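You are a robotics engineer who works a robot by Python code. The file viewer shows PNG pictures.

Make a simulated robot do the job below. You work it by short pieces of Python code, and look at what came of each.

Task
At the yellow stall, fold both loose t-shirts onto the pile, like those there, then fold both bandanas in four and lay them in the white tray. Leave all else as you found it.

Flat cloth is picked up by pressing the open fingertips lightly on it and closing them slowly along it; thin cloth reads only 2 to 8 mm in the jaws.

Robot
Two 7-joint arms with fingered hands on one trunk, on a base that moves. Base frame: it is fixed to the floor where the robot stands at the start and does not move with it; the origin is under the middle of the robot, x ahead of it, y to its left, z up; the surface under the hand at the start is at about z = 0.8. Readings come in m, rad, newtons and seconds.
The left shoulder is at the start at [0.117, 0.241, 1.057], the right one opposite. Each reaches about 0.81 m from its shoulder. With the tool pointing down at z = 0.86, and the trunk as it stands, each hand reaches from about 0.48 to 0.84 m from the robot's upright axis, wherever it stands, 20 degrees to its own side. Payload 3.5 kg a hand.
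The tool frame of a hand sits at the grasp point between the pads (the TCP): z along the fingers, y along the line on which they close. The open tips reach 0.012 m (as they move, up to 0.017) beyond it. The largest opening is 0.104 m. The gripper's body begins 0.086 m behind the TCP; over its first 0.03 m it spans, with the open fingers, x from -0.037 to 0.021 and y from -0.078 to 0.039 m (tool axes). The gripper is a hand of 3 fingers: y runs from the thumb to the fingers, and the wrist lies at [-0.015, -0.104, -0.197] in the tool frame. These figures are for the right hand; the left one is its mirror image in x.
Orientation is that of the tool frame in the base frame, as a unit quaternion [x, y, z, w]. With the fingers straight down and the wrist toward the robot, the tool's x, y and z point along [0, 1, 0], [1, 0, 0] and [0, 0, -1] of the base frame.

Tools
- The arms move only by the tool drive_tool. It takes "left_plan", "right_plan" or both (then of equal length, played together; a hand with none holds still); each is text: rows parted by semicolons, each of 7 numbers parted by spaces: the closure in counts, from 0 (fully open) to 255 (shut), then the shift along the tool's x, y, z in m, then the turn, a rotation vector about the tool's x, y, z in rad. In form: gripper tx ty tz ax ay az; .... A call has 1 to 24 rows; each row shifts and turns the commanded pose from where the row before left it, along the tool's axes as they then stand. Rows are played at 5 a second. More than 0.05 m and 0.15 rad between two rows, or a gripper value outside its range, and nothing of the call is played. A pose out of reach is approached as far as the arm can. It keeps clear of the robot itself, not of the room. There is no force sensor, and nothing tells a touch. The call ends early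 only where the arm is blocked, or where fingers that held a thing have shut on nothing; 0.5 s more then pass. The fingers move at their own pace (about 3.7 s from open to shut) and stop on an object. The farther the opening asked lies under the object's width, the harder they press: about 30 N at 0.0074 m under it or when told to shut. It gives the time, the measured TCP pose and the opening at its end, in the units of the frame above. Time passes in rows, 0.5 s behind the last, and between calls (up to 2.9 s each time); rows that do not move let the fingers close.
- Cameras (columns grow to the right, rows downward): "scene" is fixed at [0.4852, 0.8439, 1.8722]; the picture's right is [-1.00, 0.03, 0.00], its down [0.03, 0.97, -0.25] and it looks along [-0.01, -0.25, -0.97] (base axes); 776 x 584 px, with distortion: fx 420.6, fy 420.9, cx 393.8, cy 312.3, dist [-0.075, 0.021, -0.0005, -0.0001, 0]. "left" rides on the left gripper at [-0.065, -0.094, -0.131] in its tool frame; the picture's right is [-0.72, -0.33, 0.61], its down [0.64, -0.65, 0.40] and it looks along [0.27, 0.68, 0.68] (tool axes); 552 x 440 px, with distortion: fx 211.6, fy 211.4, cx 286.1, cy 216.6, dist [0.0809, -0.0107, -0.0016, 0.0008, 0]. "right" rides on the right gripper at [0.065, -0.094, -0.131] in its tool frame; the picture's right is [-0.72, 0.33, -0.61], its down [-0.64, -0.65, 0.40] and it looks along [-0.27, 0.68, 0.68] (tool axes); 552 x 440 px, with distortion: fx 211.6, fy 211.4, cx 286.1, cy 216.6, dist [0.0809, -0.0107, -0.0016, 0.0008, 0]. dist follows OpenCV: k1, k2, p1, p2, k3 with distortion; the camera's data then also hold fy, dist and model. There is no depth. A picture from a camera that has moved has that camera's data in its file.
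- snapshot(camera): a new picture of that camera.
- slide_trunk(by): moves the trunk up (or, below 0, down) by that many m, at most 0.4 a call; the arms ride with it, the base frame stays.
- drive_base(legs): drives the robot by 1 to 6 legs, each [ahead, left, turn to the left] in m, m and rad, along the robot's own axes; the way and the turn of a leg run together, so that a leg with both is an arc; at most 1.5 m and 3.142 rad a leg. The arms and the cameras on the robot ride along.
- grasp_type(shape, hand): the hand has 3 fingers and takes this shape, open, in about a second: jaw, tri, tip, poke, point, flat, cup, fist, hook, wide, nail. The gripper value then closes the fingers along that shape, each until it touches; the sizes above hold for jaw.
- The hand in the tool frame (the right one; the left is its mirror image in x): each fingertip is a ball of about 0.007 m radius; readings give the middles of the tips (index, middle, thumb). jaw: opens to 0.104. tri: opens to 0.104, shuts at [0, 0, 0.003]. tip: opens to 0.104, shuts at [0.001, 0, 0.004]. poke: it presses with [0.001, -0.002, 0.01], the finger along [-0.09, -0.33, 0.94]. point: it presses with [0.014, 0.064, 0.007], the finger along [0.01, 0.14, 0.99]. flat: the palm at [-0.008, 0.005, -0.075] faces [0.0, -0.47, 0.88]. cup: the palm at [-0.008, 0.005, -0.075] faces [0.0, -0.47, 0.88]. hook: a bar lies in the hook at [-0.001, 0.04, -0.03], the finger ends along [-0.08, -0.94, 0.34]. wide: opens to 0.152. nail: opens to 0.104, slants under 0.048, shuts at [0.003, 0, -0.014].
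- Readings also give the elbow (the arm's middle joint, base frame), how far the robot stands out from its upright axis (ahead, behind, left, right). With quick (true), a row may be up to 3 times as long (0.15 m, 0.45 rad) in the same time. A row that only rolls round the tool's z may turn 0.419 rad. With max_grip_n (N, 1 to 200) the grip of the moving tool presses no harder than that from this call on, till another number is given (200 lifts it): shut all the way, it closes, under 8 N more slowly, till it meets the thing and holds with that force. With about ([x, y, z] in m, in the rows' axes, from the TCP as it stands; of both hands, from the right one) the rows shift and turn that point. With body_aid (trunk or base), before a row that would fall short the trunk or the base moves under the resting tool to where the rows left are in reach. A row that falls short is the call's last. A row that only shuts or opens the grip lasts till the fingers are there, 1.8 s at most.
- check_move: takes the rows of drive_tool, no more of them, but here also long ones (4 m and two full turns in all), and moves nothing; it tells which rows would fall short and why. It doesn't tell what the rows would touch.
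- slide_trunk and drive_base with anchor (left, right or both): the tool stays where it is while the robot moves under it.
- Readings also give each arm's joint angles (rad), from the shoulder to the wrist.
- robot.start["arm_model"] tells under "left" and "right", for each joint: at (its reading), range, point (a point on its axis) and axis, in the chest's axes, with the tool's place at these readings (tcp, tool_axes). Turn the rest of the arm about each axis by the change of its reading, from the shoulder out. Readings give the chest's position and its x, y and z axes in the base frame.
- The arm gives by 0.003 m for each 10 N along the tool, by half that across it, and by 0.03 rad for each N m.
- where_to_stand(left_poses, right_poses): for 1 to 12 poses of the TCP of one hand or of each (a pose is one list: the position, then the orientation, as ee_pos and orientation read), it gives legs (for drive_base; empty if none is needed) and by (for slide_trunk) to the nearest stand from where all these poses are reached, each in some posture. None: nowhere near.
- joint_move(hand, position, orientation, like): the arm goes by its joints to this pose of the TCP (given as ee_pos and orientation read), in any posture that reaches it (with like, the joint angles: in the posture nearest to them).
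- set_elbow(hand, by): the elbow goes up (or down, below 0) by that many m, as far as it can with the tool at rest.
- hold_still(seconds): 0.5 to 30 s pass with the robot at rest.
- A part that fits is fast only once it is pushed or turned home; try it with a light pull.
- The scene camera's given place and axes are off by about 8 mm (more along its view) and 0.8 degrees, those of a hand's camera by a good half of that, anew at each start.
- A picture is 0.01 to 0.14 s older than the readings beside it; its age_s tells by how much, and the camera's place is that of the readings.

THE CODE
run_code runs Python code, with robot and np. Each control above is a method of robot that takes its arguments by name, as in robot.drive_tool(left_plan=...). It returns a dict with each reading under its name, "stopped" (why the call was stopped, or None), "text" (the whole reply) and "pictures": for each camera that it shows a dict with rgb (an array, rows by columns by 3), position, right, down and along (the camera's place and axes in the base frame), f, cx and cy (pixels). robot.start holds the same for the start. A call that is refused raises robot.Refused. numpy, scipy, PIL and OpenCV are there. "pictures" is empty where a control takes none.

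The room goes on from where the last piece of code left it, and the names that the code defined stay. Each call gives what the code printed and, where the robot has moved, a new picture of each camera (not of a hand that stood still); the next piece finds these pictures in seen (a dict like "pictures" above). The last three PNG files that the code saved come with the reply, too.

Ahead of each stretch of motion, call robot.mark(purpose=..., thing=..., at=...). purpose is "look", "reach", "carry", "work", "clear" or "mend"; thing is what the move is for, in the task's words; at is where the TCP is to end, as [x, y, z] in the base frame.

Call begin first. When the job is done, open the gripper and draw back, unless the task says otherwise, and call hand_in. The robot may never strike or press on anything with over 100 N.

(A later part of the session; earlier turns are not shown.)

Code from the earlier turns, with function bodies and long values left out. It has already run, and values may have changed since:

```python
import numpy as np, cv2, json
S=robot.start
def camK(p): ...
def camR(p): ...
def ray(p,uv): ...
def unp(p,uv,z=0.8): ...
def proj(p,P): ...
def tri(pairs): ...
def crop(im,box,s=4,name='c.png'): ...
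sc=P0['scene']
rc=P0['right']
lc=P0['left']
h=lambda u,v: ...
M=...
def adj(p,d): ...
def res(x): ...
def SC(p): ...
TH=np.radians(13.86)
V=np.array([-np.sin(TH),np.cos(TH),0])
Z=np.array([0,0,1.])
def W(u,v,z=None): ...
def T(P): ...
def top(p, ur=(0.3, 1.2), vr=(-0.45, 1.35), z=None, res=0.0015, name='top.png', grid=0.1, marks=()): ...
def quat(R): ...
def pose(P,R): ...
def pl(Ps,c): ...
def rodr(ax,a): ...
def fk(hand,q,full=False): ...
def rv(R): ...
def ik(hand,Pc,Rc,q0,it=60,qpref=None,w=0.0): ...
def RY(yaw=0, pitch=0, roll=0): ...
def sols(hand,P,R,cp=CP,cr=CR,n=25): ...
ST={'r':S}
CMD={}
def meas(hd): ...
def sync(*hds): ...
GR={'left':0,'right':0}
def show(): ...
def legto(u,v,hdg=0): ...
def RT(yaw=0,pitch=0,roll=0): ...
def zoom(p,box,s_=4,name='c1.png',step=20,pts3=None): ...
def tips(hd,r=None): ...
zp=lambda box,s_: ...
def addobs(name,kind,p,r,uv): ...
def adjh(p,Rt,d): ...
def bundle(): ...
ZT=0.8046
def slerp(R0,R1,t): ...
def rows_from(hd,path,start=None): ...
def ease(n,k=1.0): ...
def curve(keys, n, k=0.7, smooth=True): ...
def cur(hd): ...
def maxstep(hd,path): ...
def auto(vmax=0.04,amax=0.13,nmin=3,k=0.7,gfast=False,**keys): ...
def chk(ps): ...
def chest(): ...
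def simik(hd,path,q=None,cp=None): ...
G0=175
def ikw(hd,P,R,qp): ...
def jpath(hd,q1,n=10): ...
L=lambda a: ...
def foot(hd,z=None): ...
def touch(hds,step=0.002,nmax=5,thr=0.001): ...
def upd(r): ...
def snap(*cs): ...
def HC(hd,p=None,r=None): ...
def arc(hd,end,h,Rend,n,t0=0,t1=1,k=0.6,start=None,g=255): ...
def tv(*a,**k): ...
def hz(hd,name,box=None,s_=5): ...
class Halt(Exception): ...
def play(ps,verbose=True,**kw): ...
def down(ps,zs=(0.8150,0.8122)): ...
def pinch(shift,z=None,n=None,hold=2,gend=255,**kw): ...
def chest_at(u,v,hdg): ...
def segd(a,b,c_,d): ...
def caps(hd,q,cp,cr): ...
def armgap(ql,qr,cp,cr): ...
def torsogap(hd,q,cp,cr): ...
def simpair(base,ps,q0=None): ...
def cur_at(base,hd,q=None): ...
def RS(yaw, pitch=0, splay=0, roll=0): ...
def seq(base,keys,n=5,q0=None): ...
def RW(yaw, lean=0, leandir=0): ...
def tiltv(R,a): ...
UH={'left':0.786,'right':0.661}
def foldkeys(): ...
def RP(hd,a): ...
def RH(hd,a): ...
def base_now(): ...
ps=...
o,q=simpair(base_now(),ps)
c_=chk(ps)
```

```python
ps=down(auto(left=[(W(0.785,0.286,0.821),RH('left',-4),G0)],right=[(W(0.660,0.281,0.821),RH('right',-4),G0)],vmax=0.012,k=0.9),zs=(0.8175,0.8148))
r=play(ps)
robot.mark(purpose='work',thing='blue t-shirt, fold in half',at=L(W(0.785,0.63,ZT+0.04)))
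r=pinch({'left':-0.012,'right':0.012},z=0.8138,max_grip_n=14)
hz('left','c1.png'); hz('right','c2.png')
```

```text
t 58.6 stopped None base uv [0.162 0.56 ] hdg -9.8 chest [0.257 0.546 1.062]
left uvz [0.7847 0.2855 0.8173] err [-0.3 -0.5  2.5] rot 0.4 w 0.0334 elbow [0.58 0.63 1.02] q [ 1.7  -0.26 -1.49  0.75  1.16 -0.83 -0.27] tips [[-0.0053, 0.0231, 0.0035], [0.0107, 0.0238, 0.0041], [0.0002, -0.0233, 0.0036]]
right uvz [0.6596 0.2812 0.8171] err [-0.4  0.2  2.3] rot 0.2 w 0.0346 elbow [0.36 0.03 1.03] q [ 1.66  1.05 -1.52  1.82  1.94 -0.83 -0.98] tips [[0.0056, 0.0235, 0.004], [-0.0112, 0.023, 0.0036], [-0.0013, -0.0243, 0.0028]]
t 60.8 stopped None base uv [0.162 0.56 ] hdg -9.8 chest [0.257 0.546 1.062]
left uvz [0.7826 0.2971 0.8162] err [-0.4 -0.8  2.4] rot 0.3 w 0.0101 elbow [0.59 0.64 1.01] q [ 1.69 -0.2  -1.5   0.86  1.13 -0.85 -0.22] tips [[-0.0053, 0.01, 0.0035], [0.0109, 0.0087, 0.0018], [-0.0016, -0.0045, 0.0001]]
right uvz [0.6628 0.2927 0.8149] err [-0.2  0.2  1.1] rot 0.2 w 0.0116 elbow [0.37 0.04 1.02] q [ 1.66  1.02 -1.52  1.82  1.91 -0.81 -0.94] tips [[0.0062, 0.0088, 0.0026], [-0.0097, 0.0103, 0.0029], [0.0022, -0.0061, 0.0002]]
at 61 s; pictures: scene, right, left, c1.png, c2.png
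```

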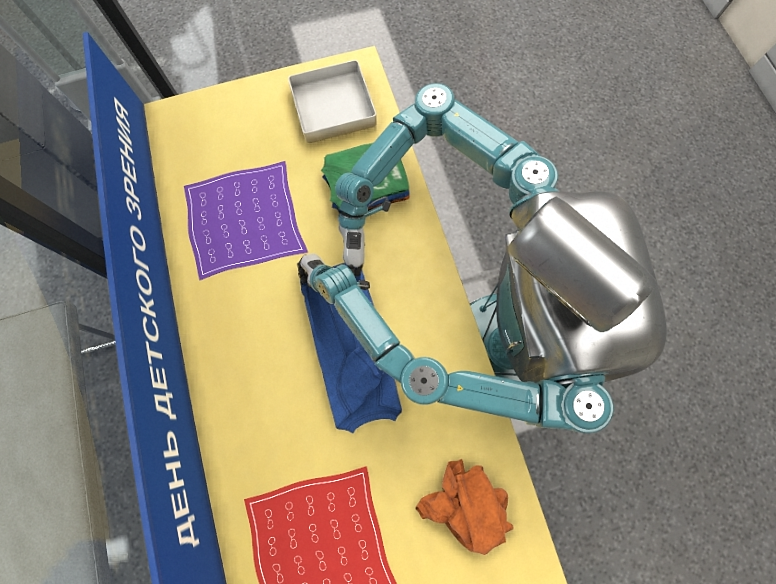

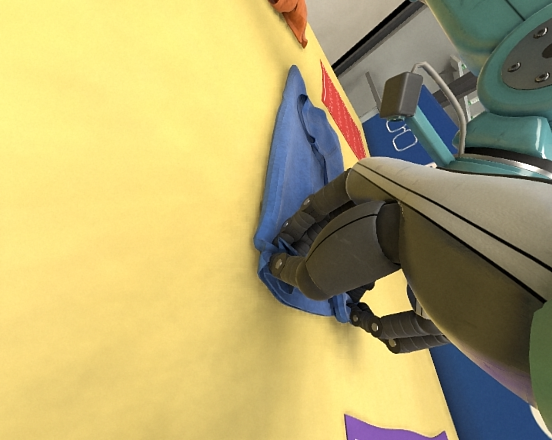

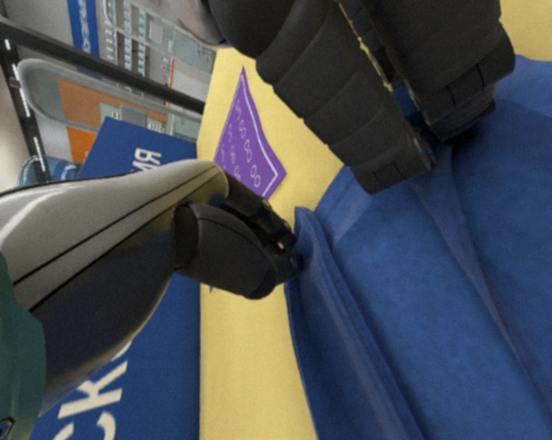

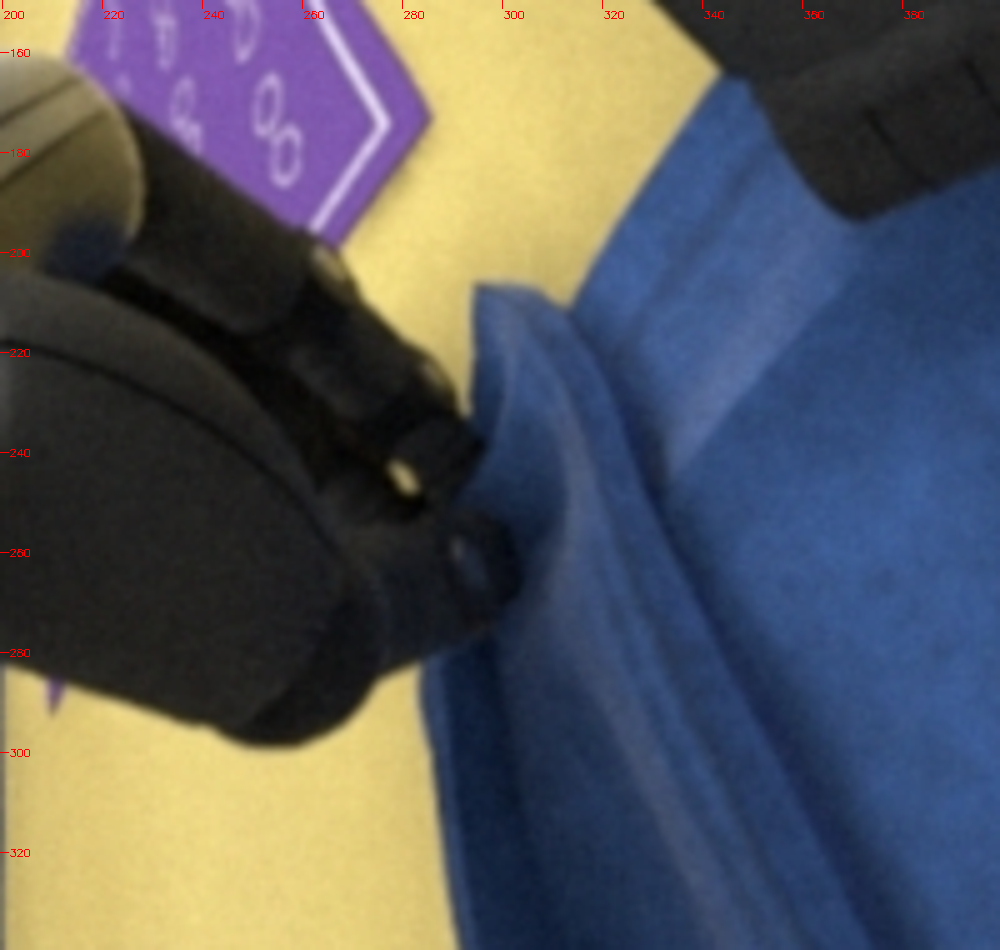

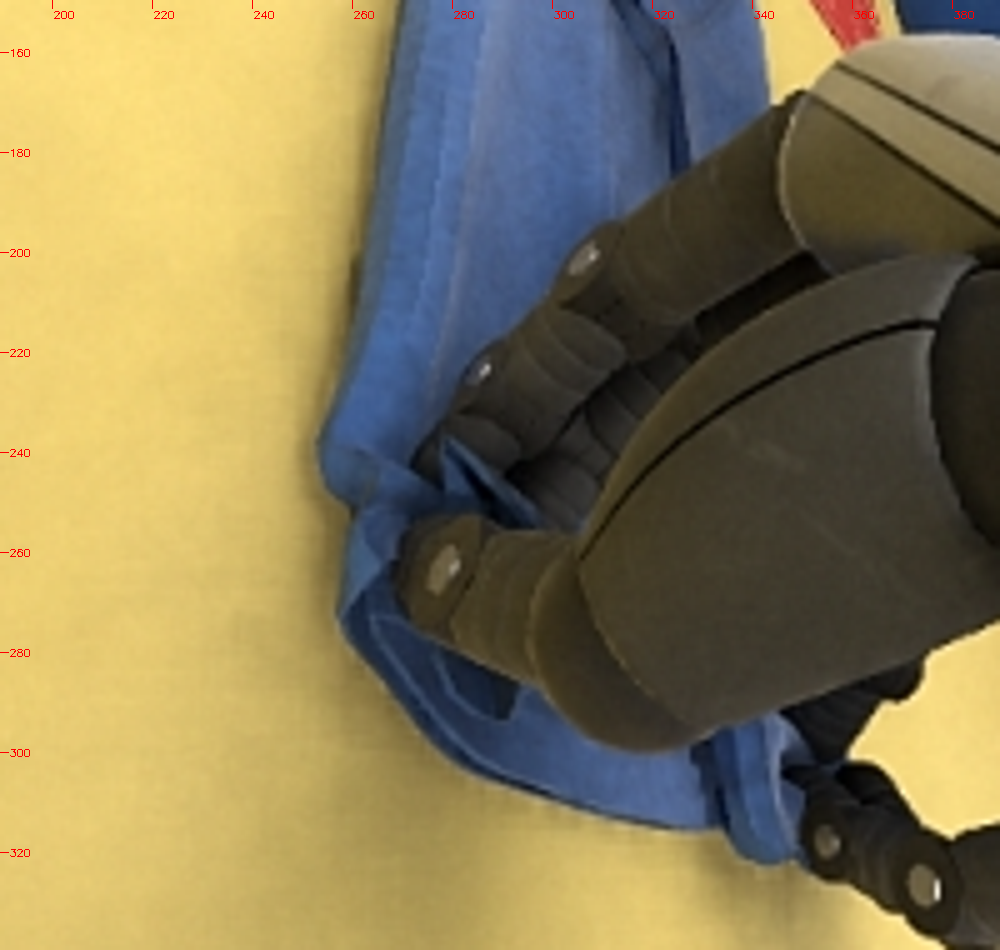

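```python
A0={hd:CMD[hd] for hd in CMD}
END={'left':(W(0.786,0.632,ZT+0.042),0.135,RH('left',32)),'right':(W(0.661,0.628,ZT+0.042),0.135,RH('right',32))}
full={hd:arc(hd,*END[hd],22) for hd in END}
print(chk(full),simpair(base_now(),full)[0])
ps={hd:arc(hd,*END[hd],12,0,0.55) for hd in END}
r=play(ps); tv()
```

```text
every row is in reach {'eL': 0.0003, 'eR': 0.0003, 'gap': 0.029, 'low': 0.056, 'mar': 0.08, 'tg': 0.125, 'dq': 0.13}
t 63.7 stopped None base uv [0.162 0.56 ] hdg -9.8 chest [0.257 0.546 1.063]
left uvz [0.7844 0.4872 0.9659] err [-0.3  0.8  0.3] rot 0.2 w 0.008 elbow [0.6  0.89 1.04] q [ 1.74  0.63 -1.26  1.74  1.32 -0.82 -0.12] tips [[-0.0075, 0.0098, 0.0027], [0.0108, 0.0055, 0.0004], [-0.0005, -0.0037, -0.0003]]
right uvz [0.662  0.4826 0.9658] err [0.1 0.8 0.2] rot 0.4 w 0.0002 elbow [0.49 0.18 1.15] q [ 2.15  0.36 -1.54  1.77  1.68 -1.19 -0.14] tips [[0.0052, 0.0076, 0.0038], [-0.0112, 0.0037, 0.0028], [0.0012, -0.0072, 0.0025]]
at 64 s; pictures: scene, right, left, top.png
```

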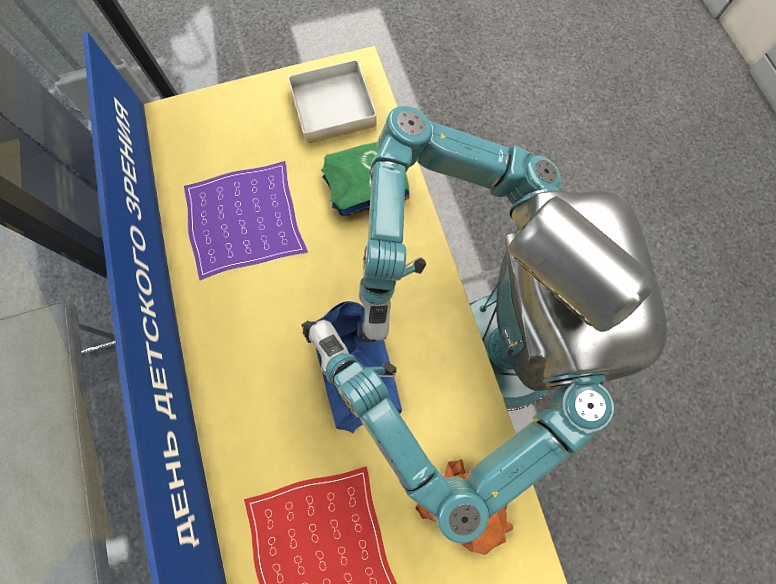

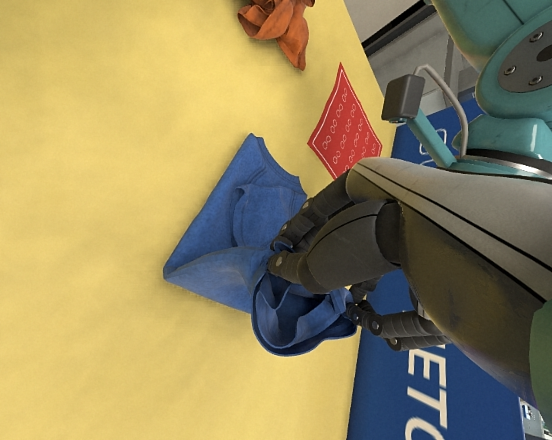

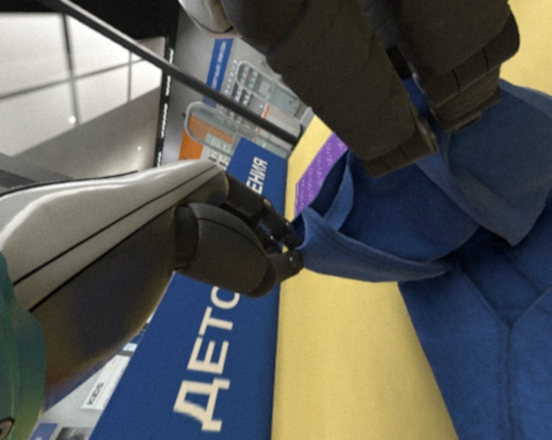

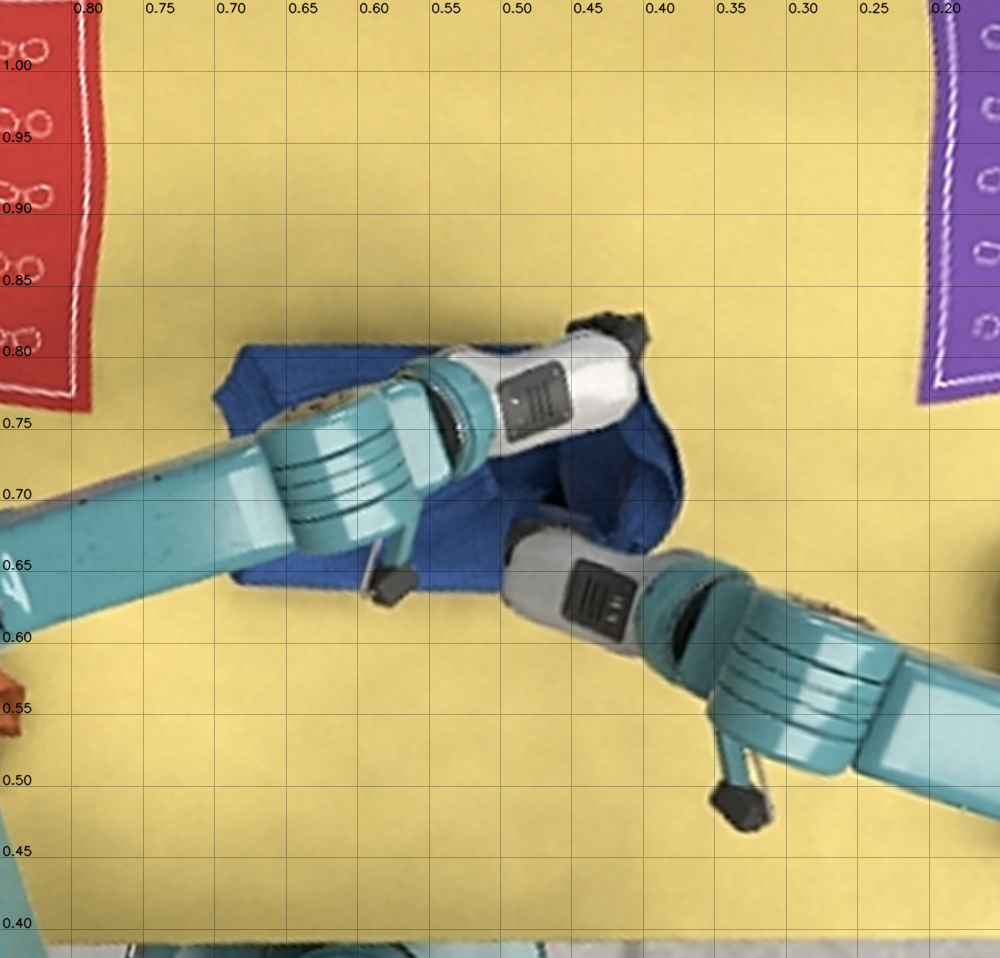

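```python
hz('right','c1.png',(140,110,420,380),4); hz('left','c2.png',(240,60,552,400),3)
```

```text
at 64 s; pictures: c1.png, c2.png
```

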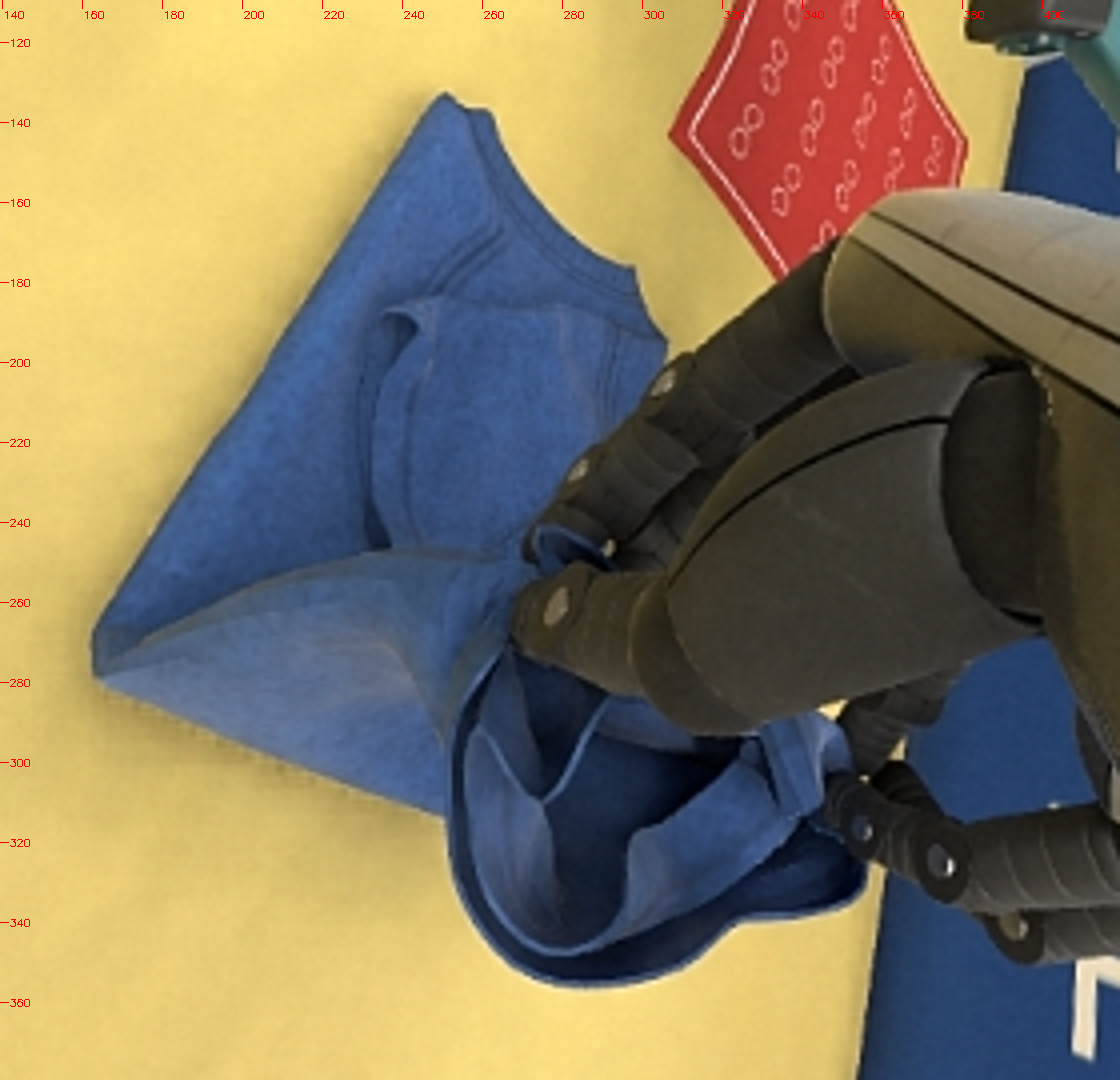

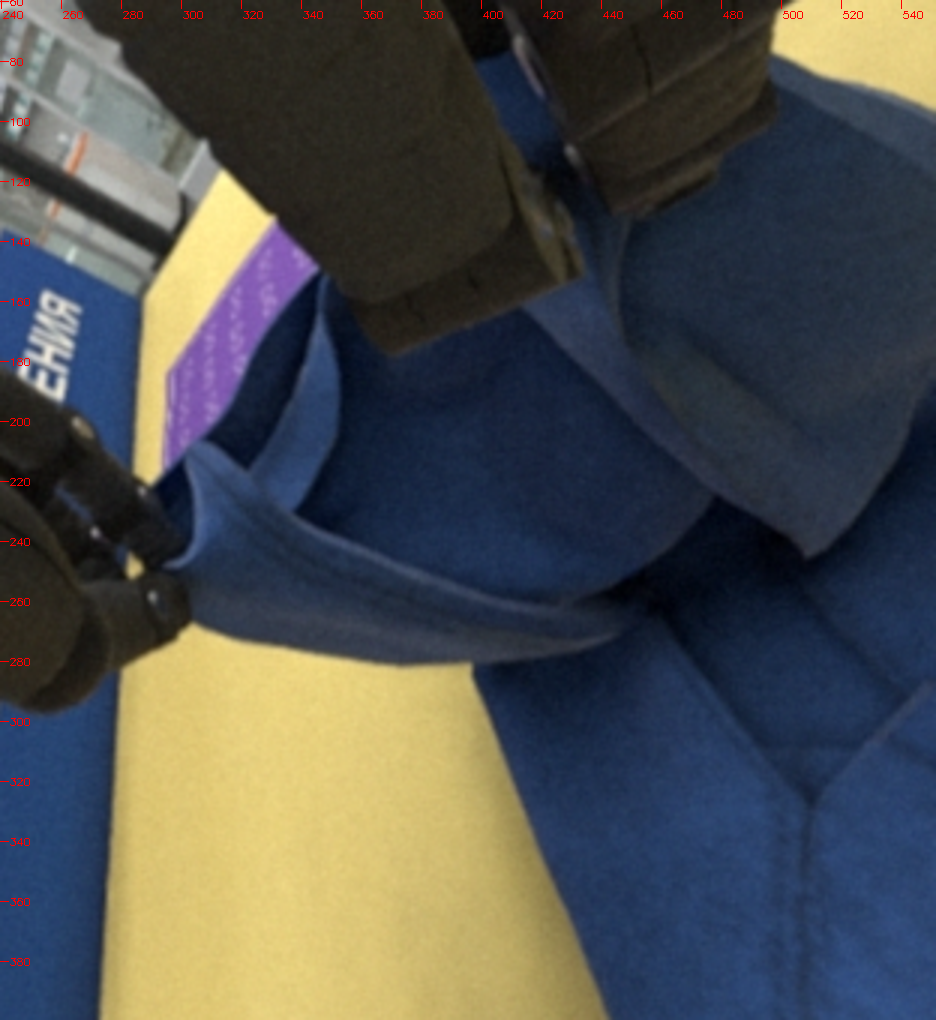

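```python
ps=auto(left=[(W(0.792,0.575,ZT+0.115),RH('left',26),255),(W(0.792,0.632,ZT+0.045),RH('left',32),255)],right=[(W(0.655,0.572,ZT+0.115),RH('right',26),255),(W(0.657,0.632,ZT+0.045),RH('right',32),255)],vmax=0.025)
c_=chk(ps);print(c_,simpair(base_now(),ps)[0])
if 'short' not in c_:
    r=play(ps); tv(); hz('right','c1.png',(60,60,420,400),3); hz('left','c2.png',(200,40,552,400),3)
```

```text
every row is in reach {'eL': 0.0003, 'eR': 0.0002, 'gap': 0.031, 'low': 0.059, 'mar': 0.07, 'tg': 0.124, 'dq': 0.15}
t 66.9 stopped None base uv [0.162 0.56 ] hdg -9.8 chest [0.257 0.546 1.062]
left uvz [0.7923 0.6327 0.8496] err [0.3 0.7 0. ] rot 0.3 w 0.008 elbow [0.5  1.   0.95] q [ 1.12  1.03 -0.98  1.77  2.05 -0.45 -1.11] tips [[-0.0075, 0.0098, 0.0027], [0.0108, 0.0055, 0.0004], [-0.0005, -0.0037, -0.0003]]
right uvz [0.6571 0.6321 0.8494] err [ 0.1  0.1 -0.2] rot 0.2 w 0.0 elbow [0.53 0.38 1.08] q [ 1.92 -0.31 -1.62  1.27  1.35 -1.38 -0.03] tips [[0.0049, 0.0077, 0.0041], [-0.0112, 0.0037, 0.0028], [0.0012, -0.0072, 0.0025]]
at 68 s; pictures: scene, right, left, top.png, c1.png, c2.png
```

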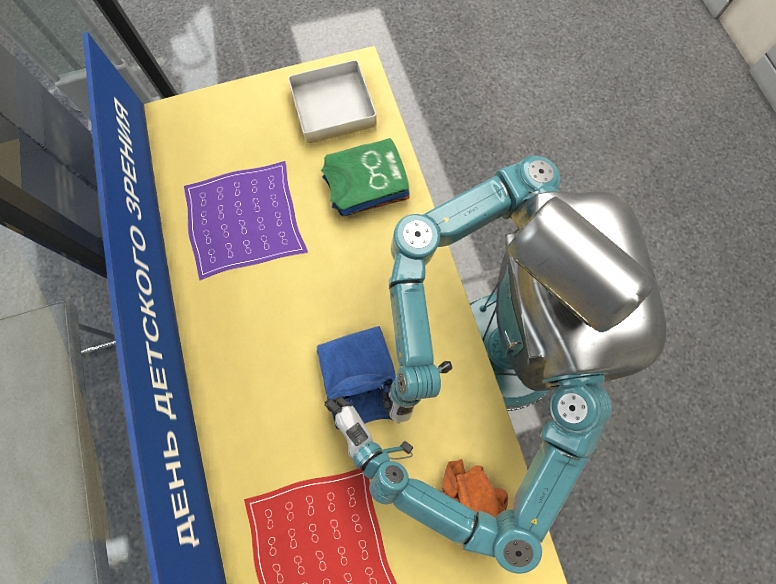

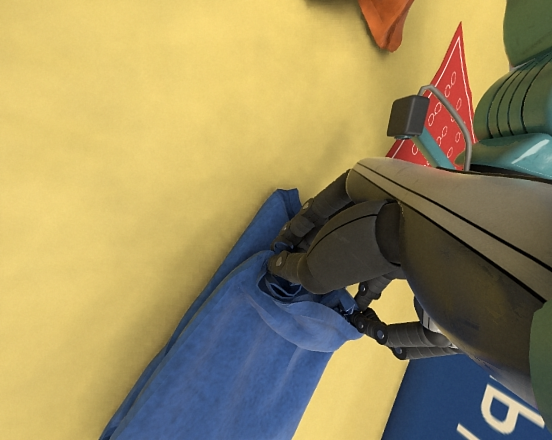

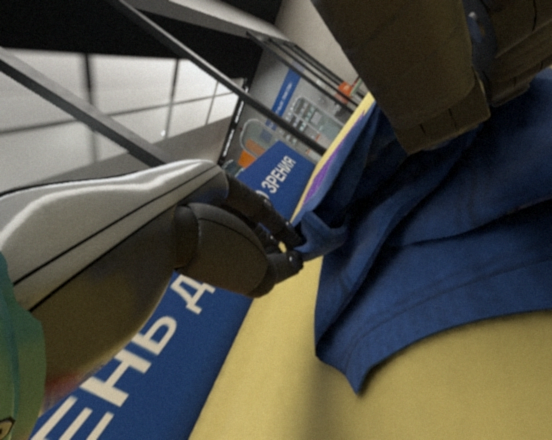

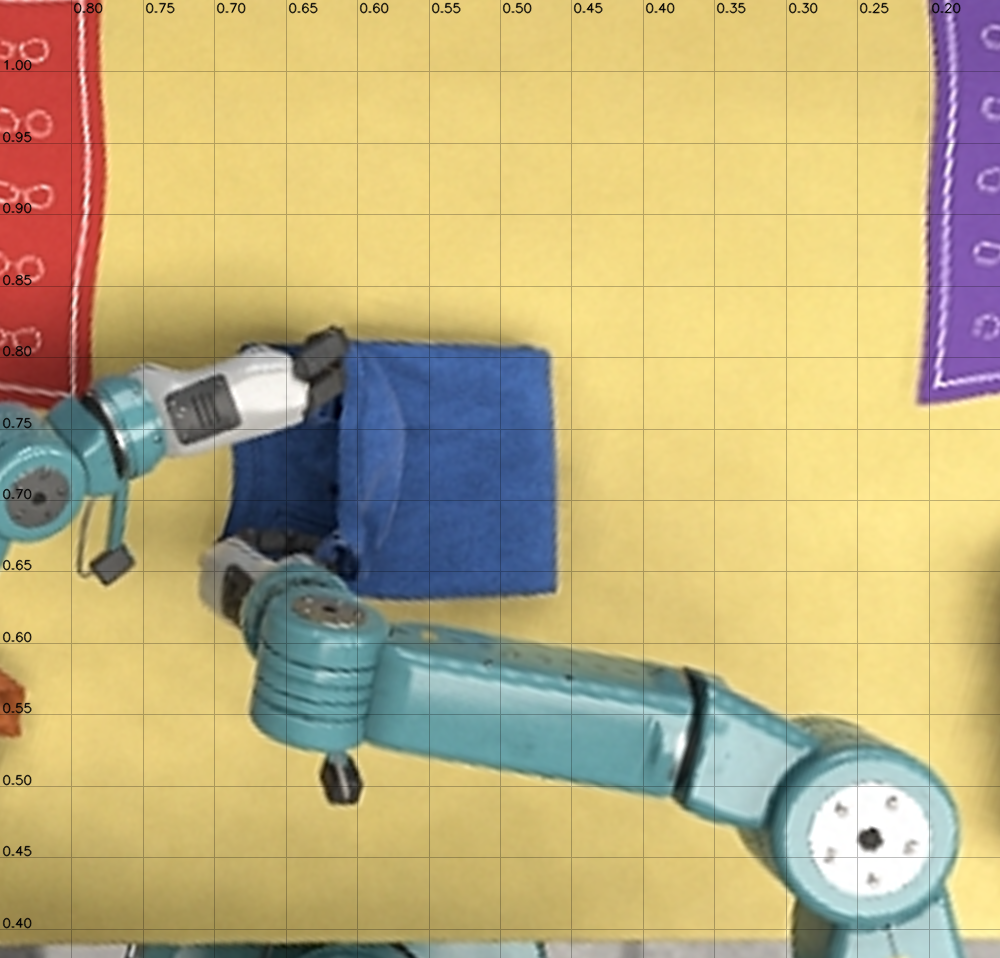

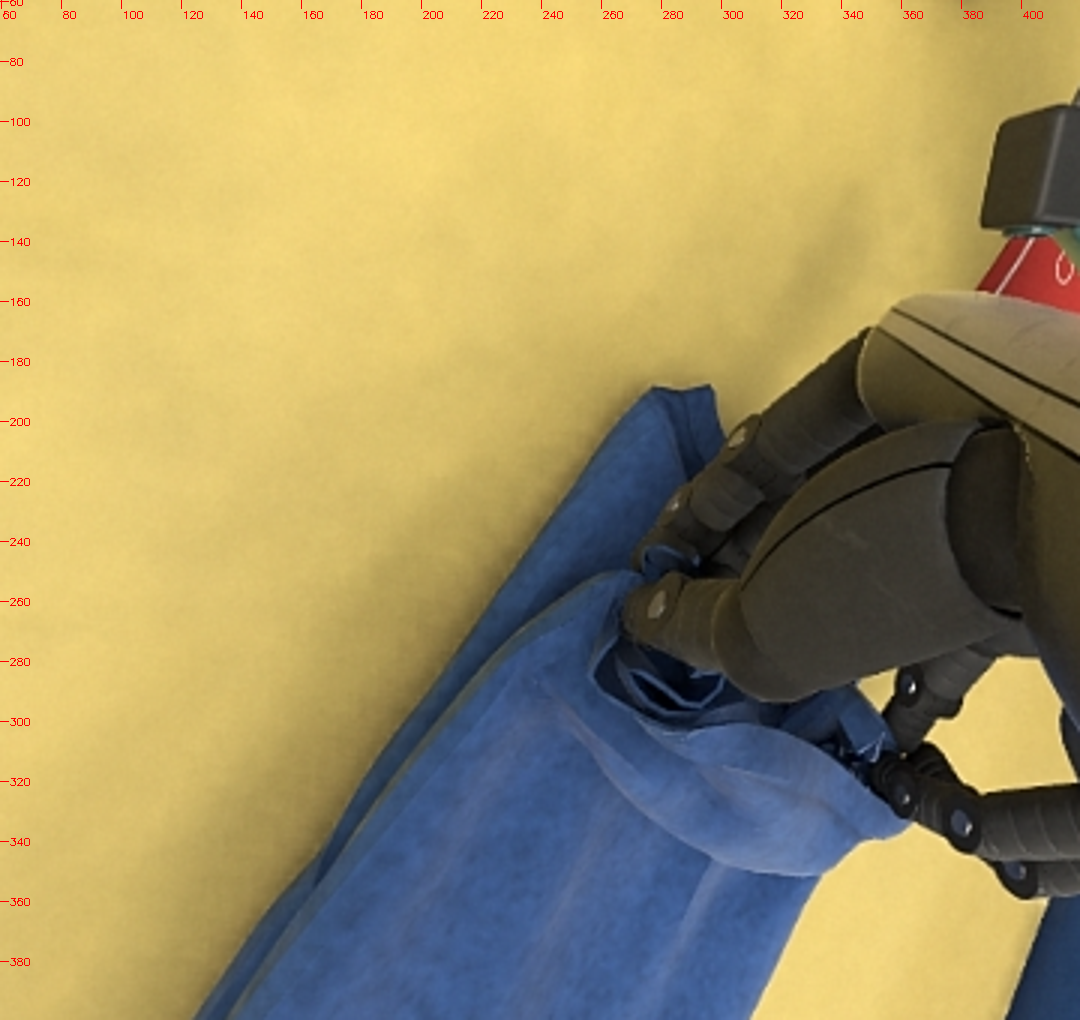

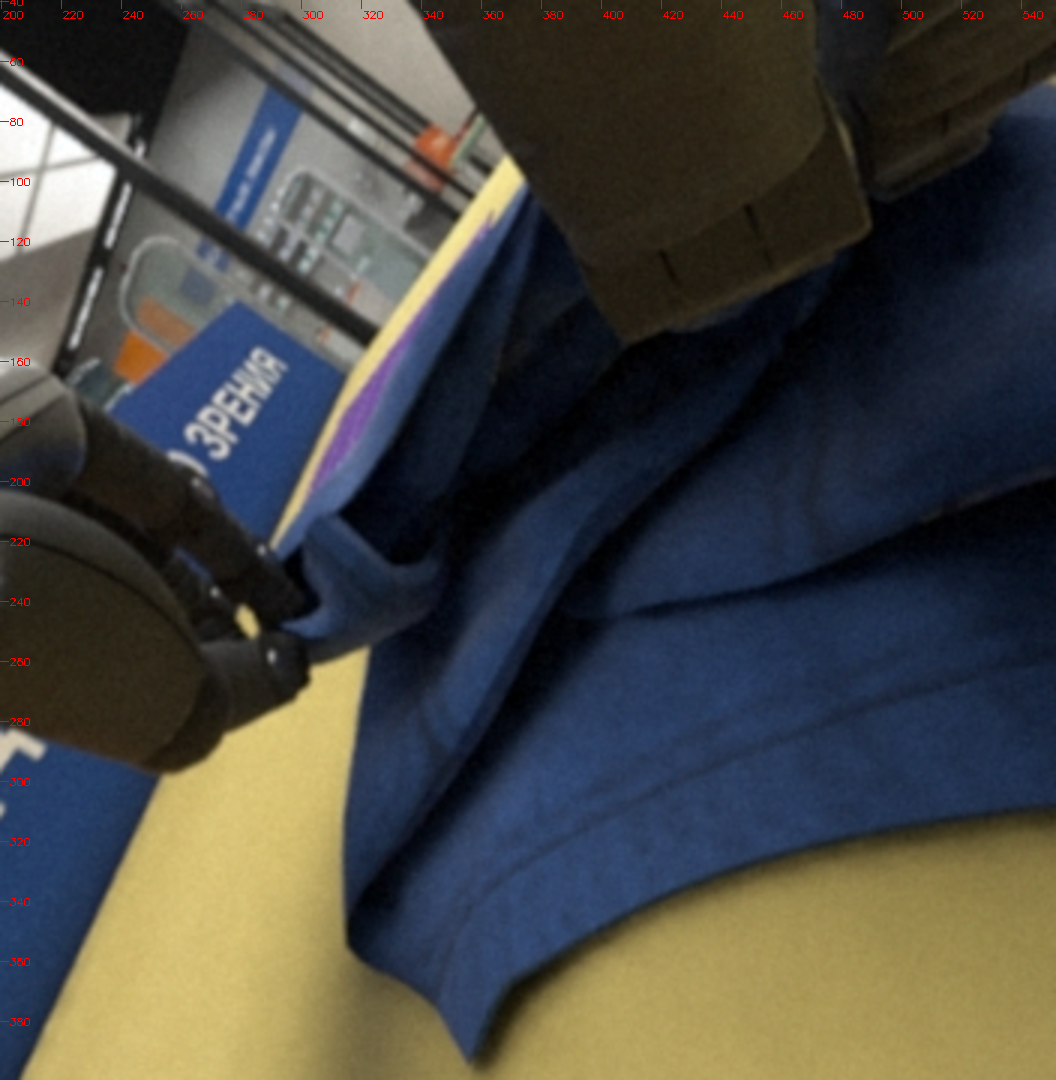

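```python
snap('scene'); show(); print(GR,{h_:T(CMD[h_][0]).round(4) for h_ in CMD})
tv((0.55,0.9),(0.42,0.8),0.0004,z=ZT+0.015)
```

```text
t 66.9 stopped None base uv [0.162 0.56 ] hdg -9.8 chest [0.257 0.546 1.062]
left uvz [0.7923 0.6327 0.8496] err [0.3 0.7 0. ] rot 0.3 w 0.008 elbow [0.5  1.   0.95] q [ 1.12  1.03 -0.98  1.77  2.05 -0.45 -1.11] tips [[-0.0075, 0.0098, 0.0027], [0.0108, 0.0055, 0.0004], [-0.0005, -0.0037, -0.0003]]
right uvz [0.6571 0.6321 0.8494] err [ 0.1  0.1 -0.2] rot 0.2 w 0.0 elbow [0.53 0.38 1.08] q [ 1.92 -0.31 -1.62  1.27  1.35 -1.38 -0.03] tips [[0.0049, 0.0077, 0.0041], [-0.0112, 0.0037, 0.0028], [0.0012, -0.0072, 0.0025]]
{'left': 255, 'right': 255} {'left': array([0.792 , 0.632 , 0.8496]), 'right': array([0.657 , 0.632 , 0.8496])}
at 71 s; pictures: top.png
```

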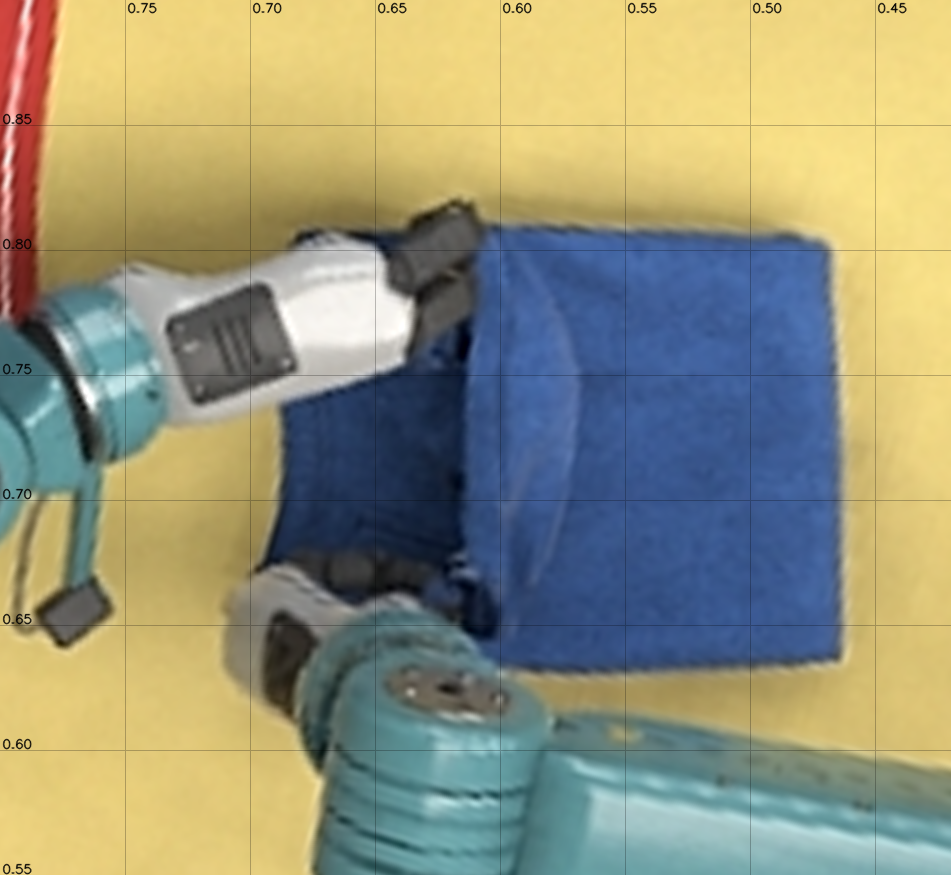

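```python
robot.mark(purpose='clear',thing='blue t-shirt',at=L(W(0.785,0.70,ZT+0.08)))
ps={}
for hd,sg,uu in(('left',1,0.785),('right',-1,0.664)):
    P,R=CMD[hd]; P1_=P+0.012*V-0.005*Z; p=[(P+(P1_-P)*0.5,R,255),(P1_,R,255)]
    for i in range(1,7): p.append((P1_+sg*R[:,1]*0.002*i,R,255-19*i))
    p+=curve([p[-1],(W(uu,0.618,ZT+0.045),RH(hd,12),140),(W(uu,0.635,ZT+0.038),RH(hd,-6),140),(W(uu,0.69,ZT+0.037),RH(hd,-8),140),(W(uu,0.705,ZT+0.08),RH(hd,-4),140)],16,k=0.3)
    ps[hd]=p
c_=chk(ps);print(c_,[maxstep(hd,ps[hd]) for hd in ps],simpair(base_now(),ps)[0])
if 'short' not in c_:
    r=play(ps); tv((0.55,0.9),(0.42,0.8),0.0004,z=ZT+0.015)
```

```text
every row is in reach [(np.float64(0.024754101573335546), np.float64(0.07289619485095923)), (np.float64(0.024754101573335546), np.float64(0.07289619485096228))] {'eL': 0.0002, 'eR': 0.0002, 'gap': 0.028, 'low': 0.054, 'mar': 0.05, 'tg': 0.136, 'dq': 0.13}
t 76.6 stopped None base uv [0.162 0.56 ] hdg -9.8 chest [0.258 0.546 1.062]
left uvz [0.7854 0.7049 0.8853] err [ 0.4 -0.1  0.7] rot 0.2 w 0.0454 elbow [0.52 1.   1.04] q [ 1.68  1.09 -1.3   1.87  1.53 -0.97 -0.6 ] tips [[-0.006, 0.0298, 0.0046], [0.0109, 0.0305, 0.0046], [0.0003, -0.0313, 0.0035]]
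right uvz [0.6643 0.7049 0.8845] err [ 0.3 -0.1 -0.1] rot 0.2 w 0.0445 elbow [0.54 0.32 1.05] q [ 1.8  -0.12 -1.49  1.47  1.24 -0.91  0.13] tips [[0.0068, 0.0298, 0.0035], [-0.0113, 0.0301, 0.0041], [-0.0001, -0.0305, 0.0035]]
at 77 s; pictures: scene, right, left, top.png
```

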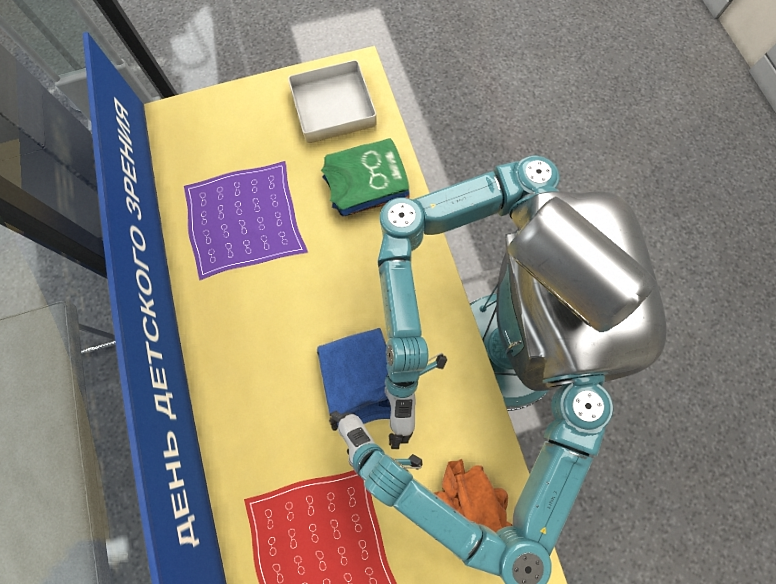

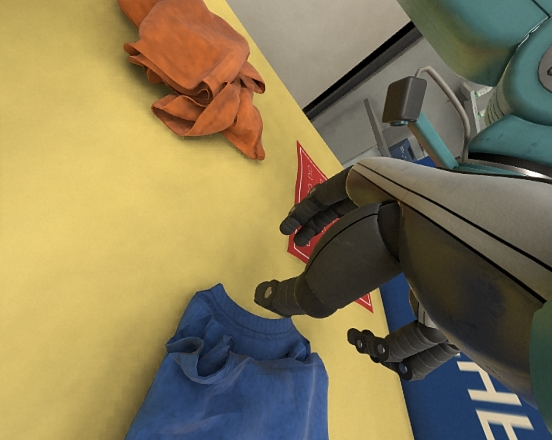

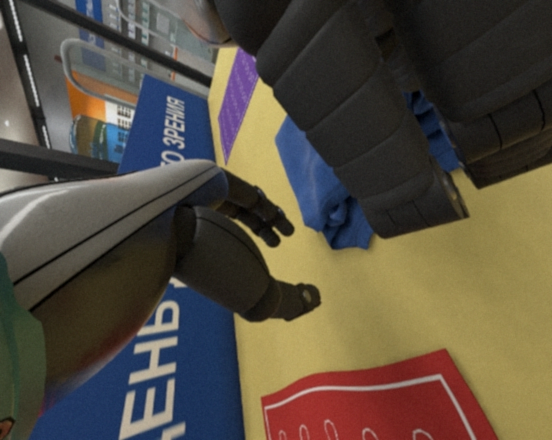

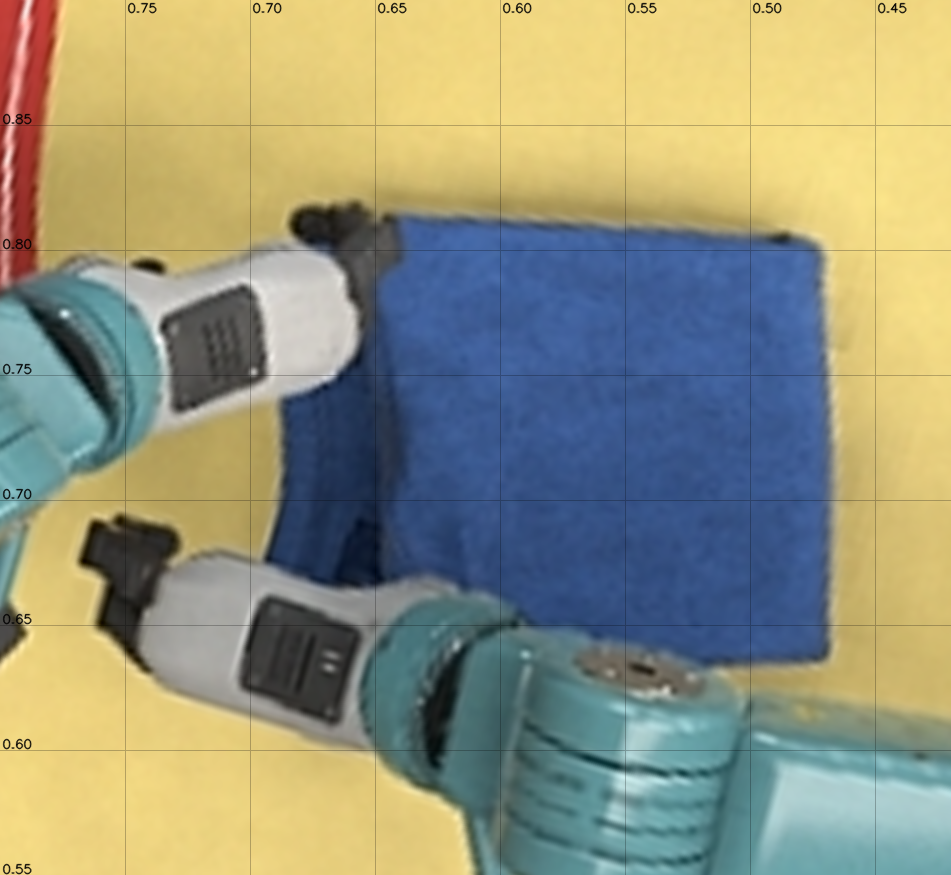

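```python
snap('right','scene'); OR1=HC('right')
zoom(OR1,(90,0,300,180),5,'c1.png'); zoom(OR1,(110,260,360,440),4,'c2.png')
# pile corners from the calibrated start pictures
s0=SC(sc); r0=HC('right',rc,S); l0=HC('left',lc,S)
cm={id(sc):s0,id(rc):r0,id(lc):l0}
for k in M:
    if k.startswith(('pile','tray')):
        X,e=tri([(cm[id(p)],uv) for p,uv in M[k]]); print(k,T(X).round(3),np.round(e,4))
tv((0.38,0.75),(-0.42,0.2),0.0006,z=0.85)
```

```text
pile fl [0.644 0.138 0.859] [0.0029 0.0029 0.0019]
pile fr [ 0.648 -0.039  0.857] [0.0005 0.0005]
pile nr [ 0.457 -0.041  0.857] [0.0015 0.0015]
pile nl [0.457 0.132 0.858] [0. 0.]
tray fl top [ 0.687 -0.134  0.852] [0. 0.]
tray nr top [ 0.476 -0.323  0.869] [0.0026 0.0026]
at 77 s; pictures: c1.png, c2.png, top.png
```

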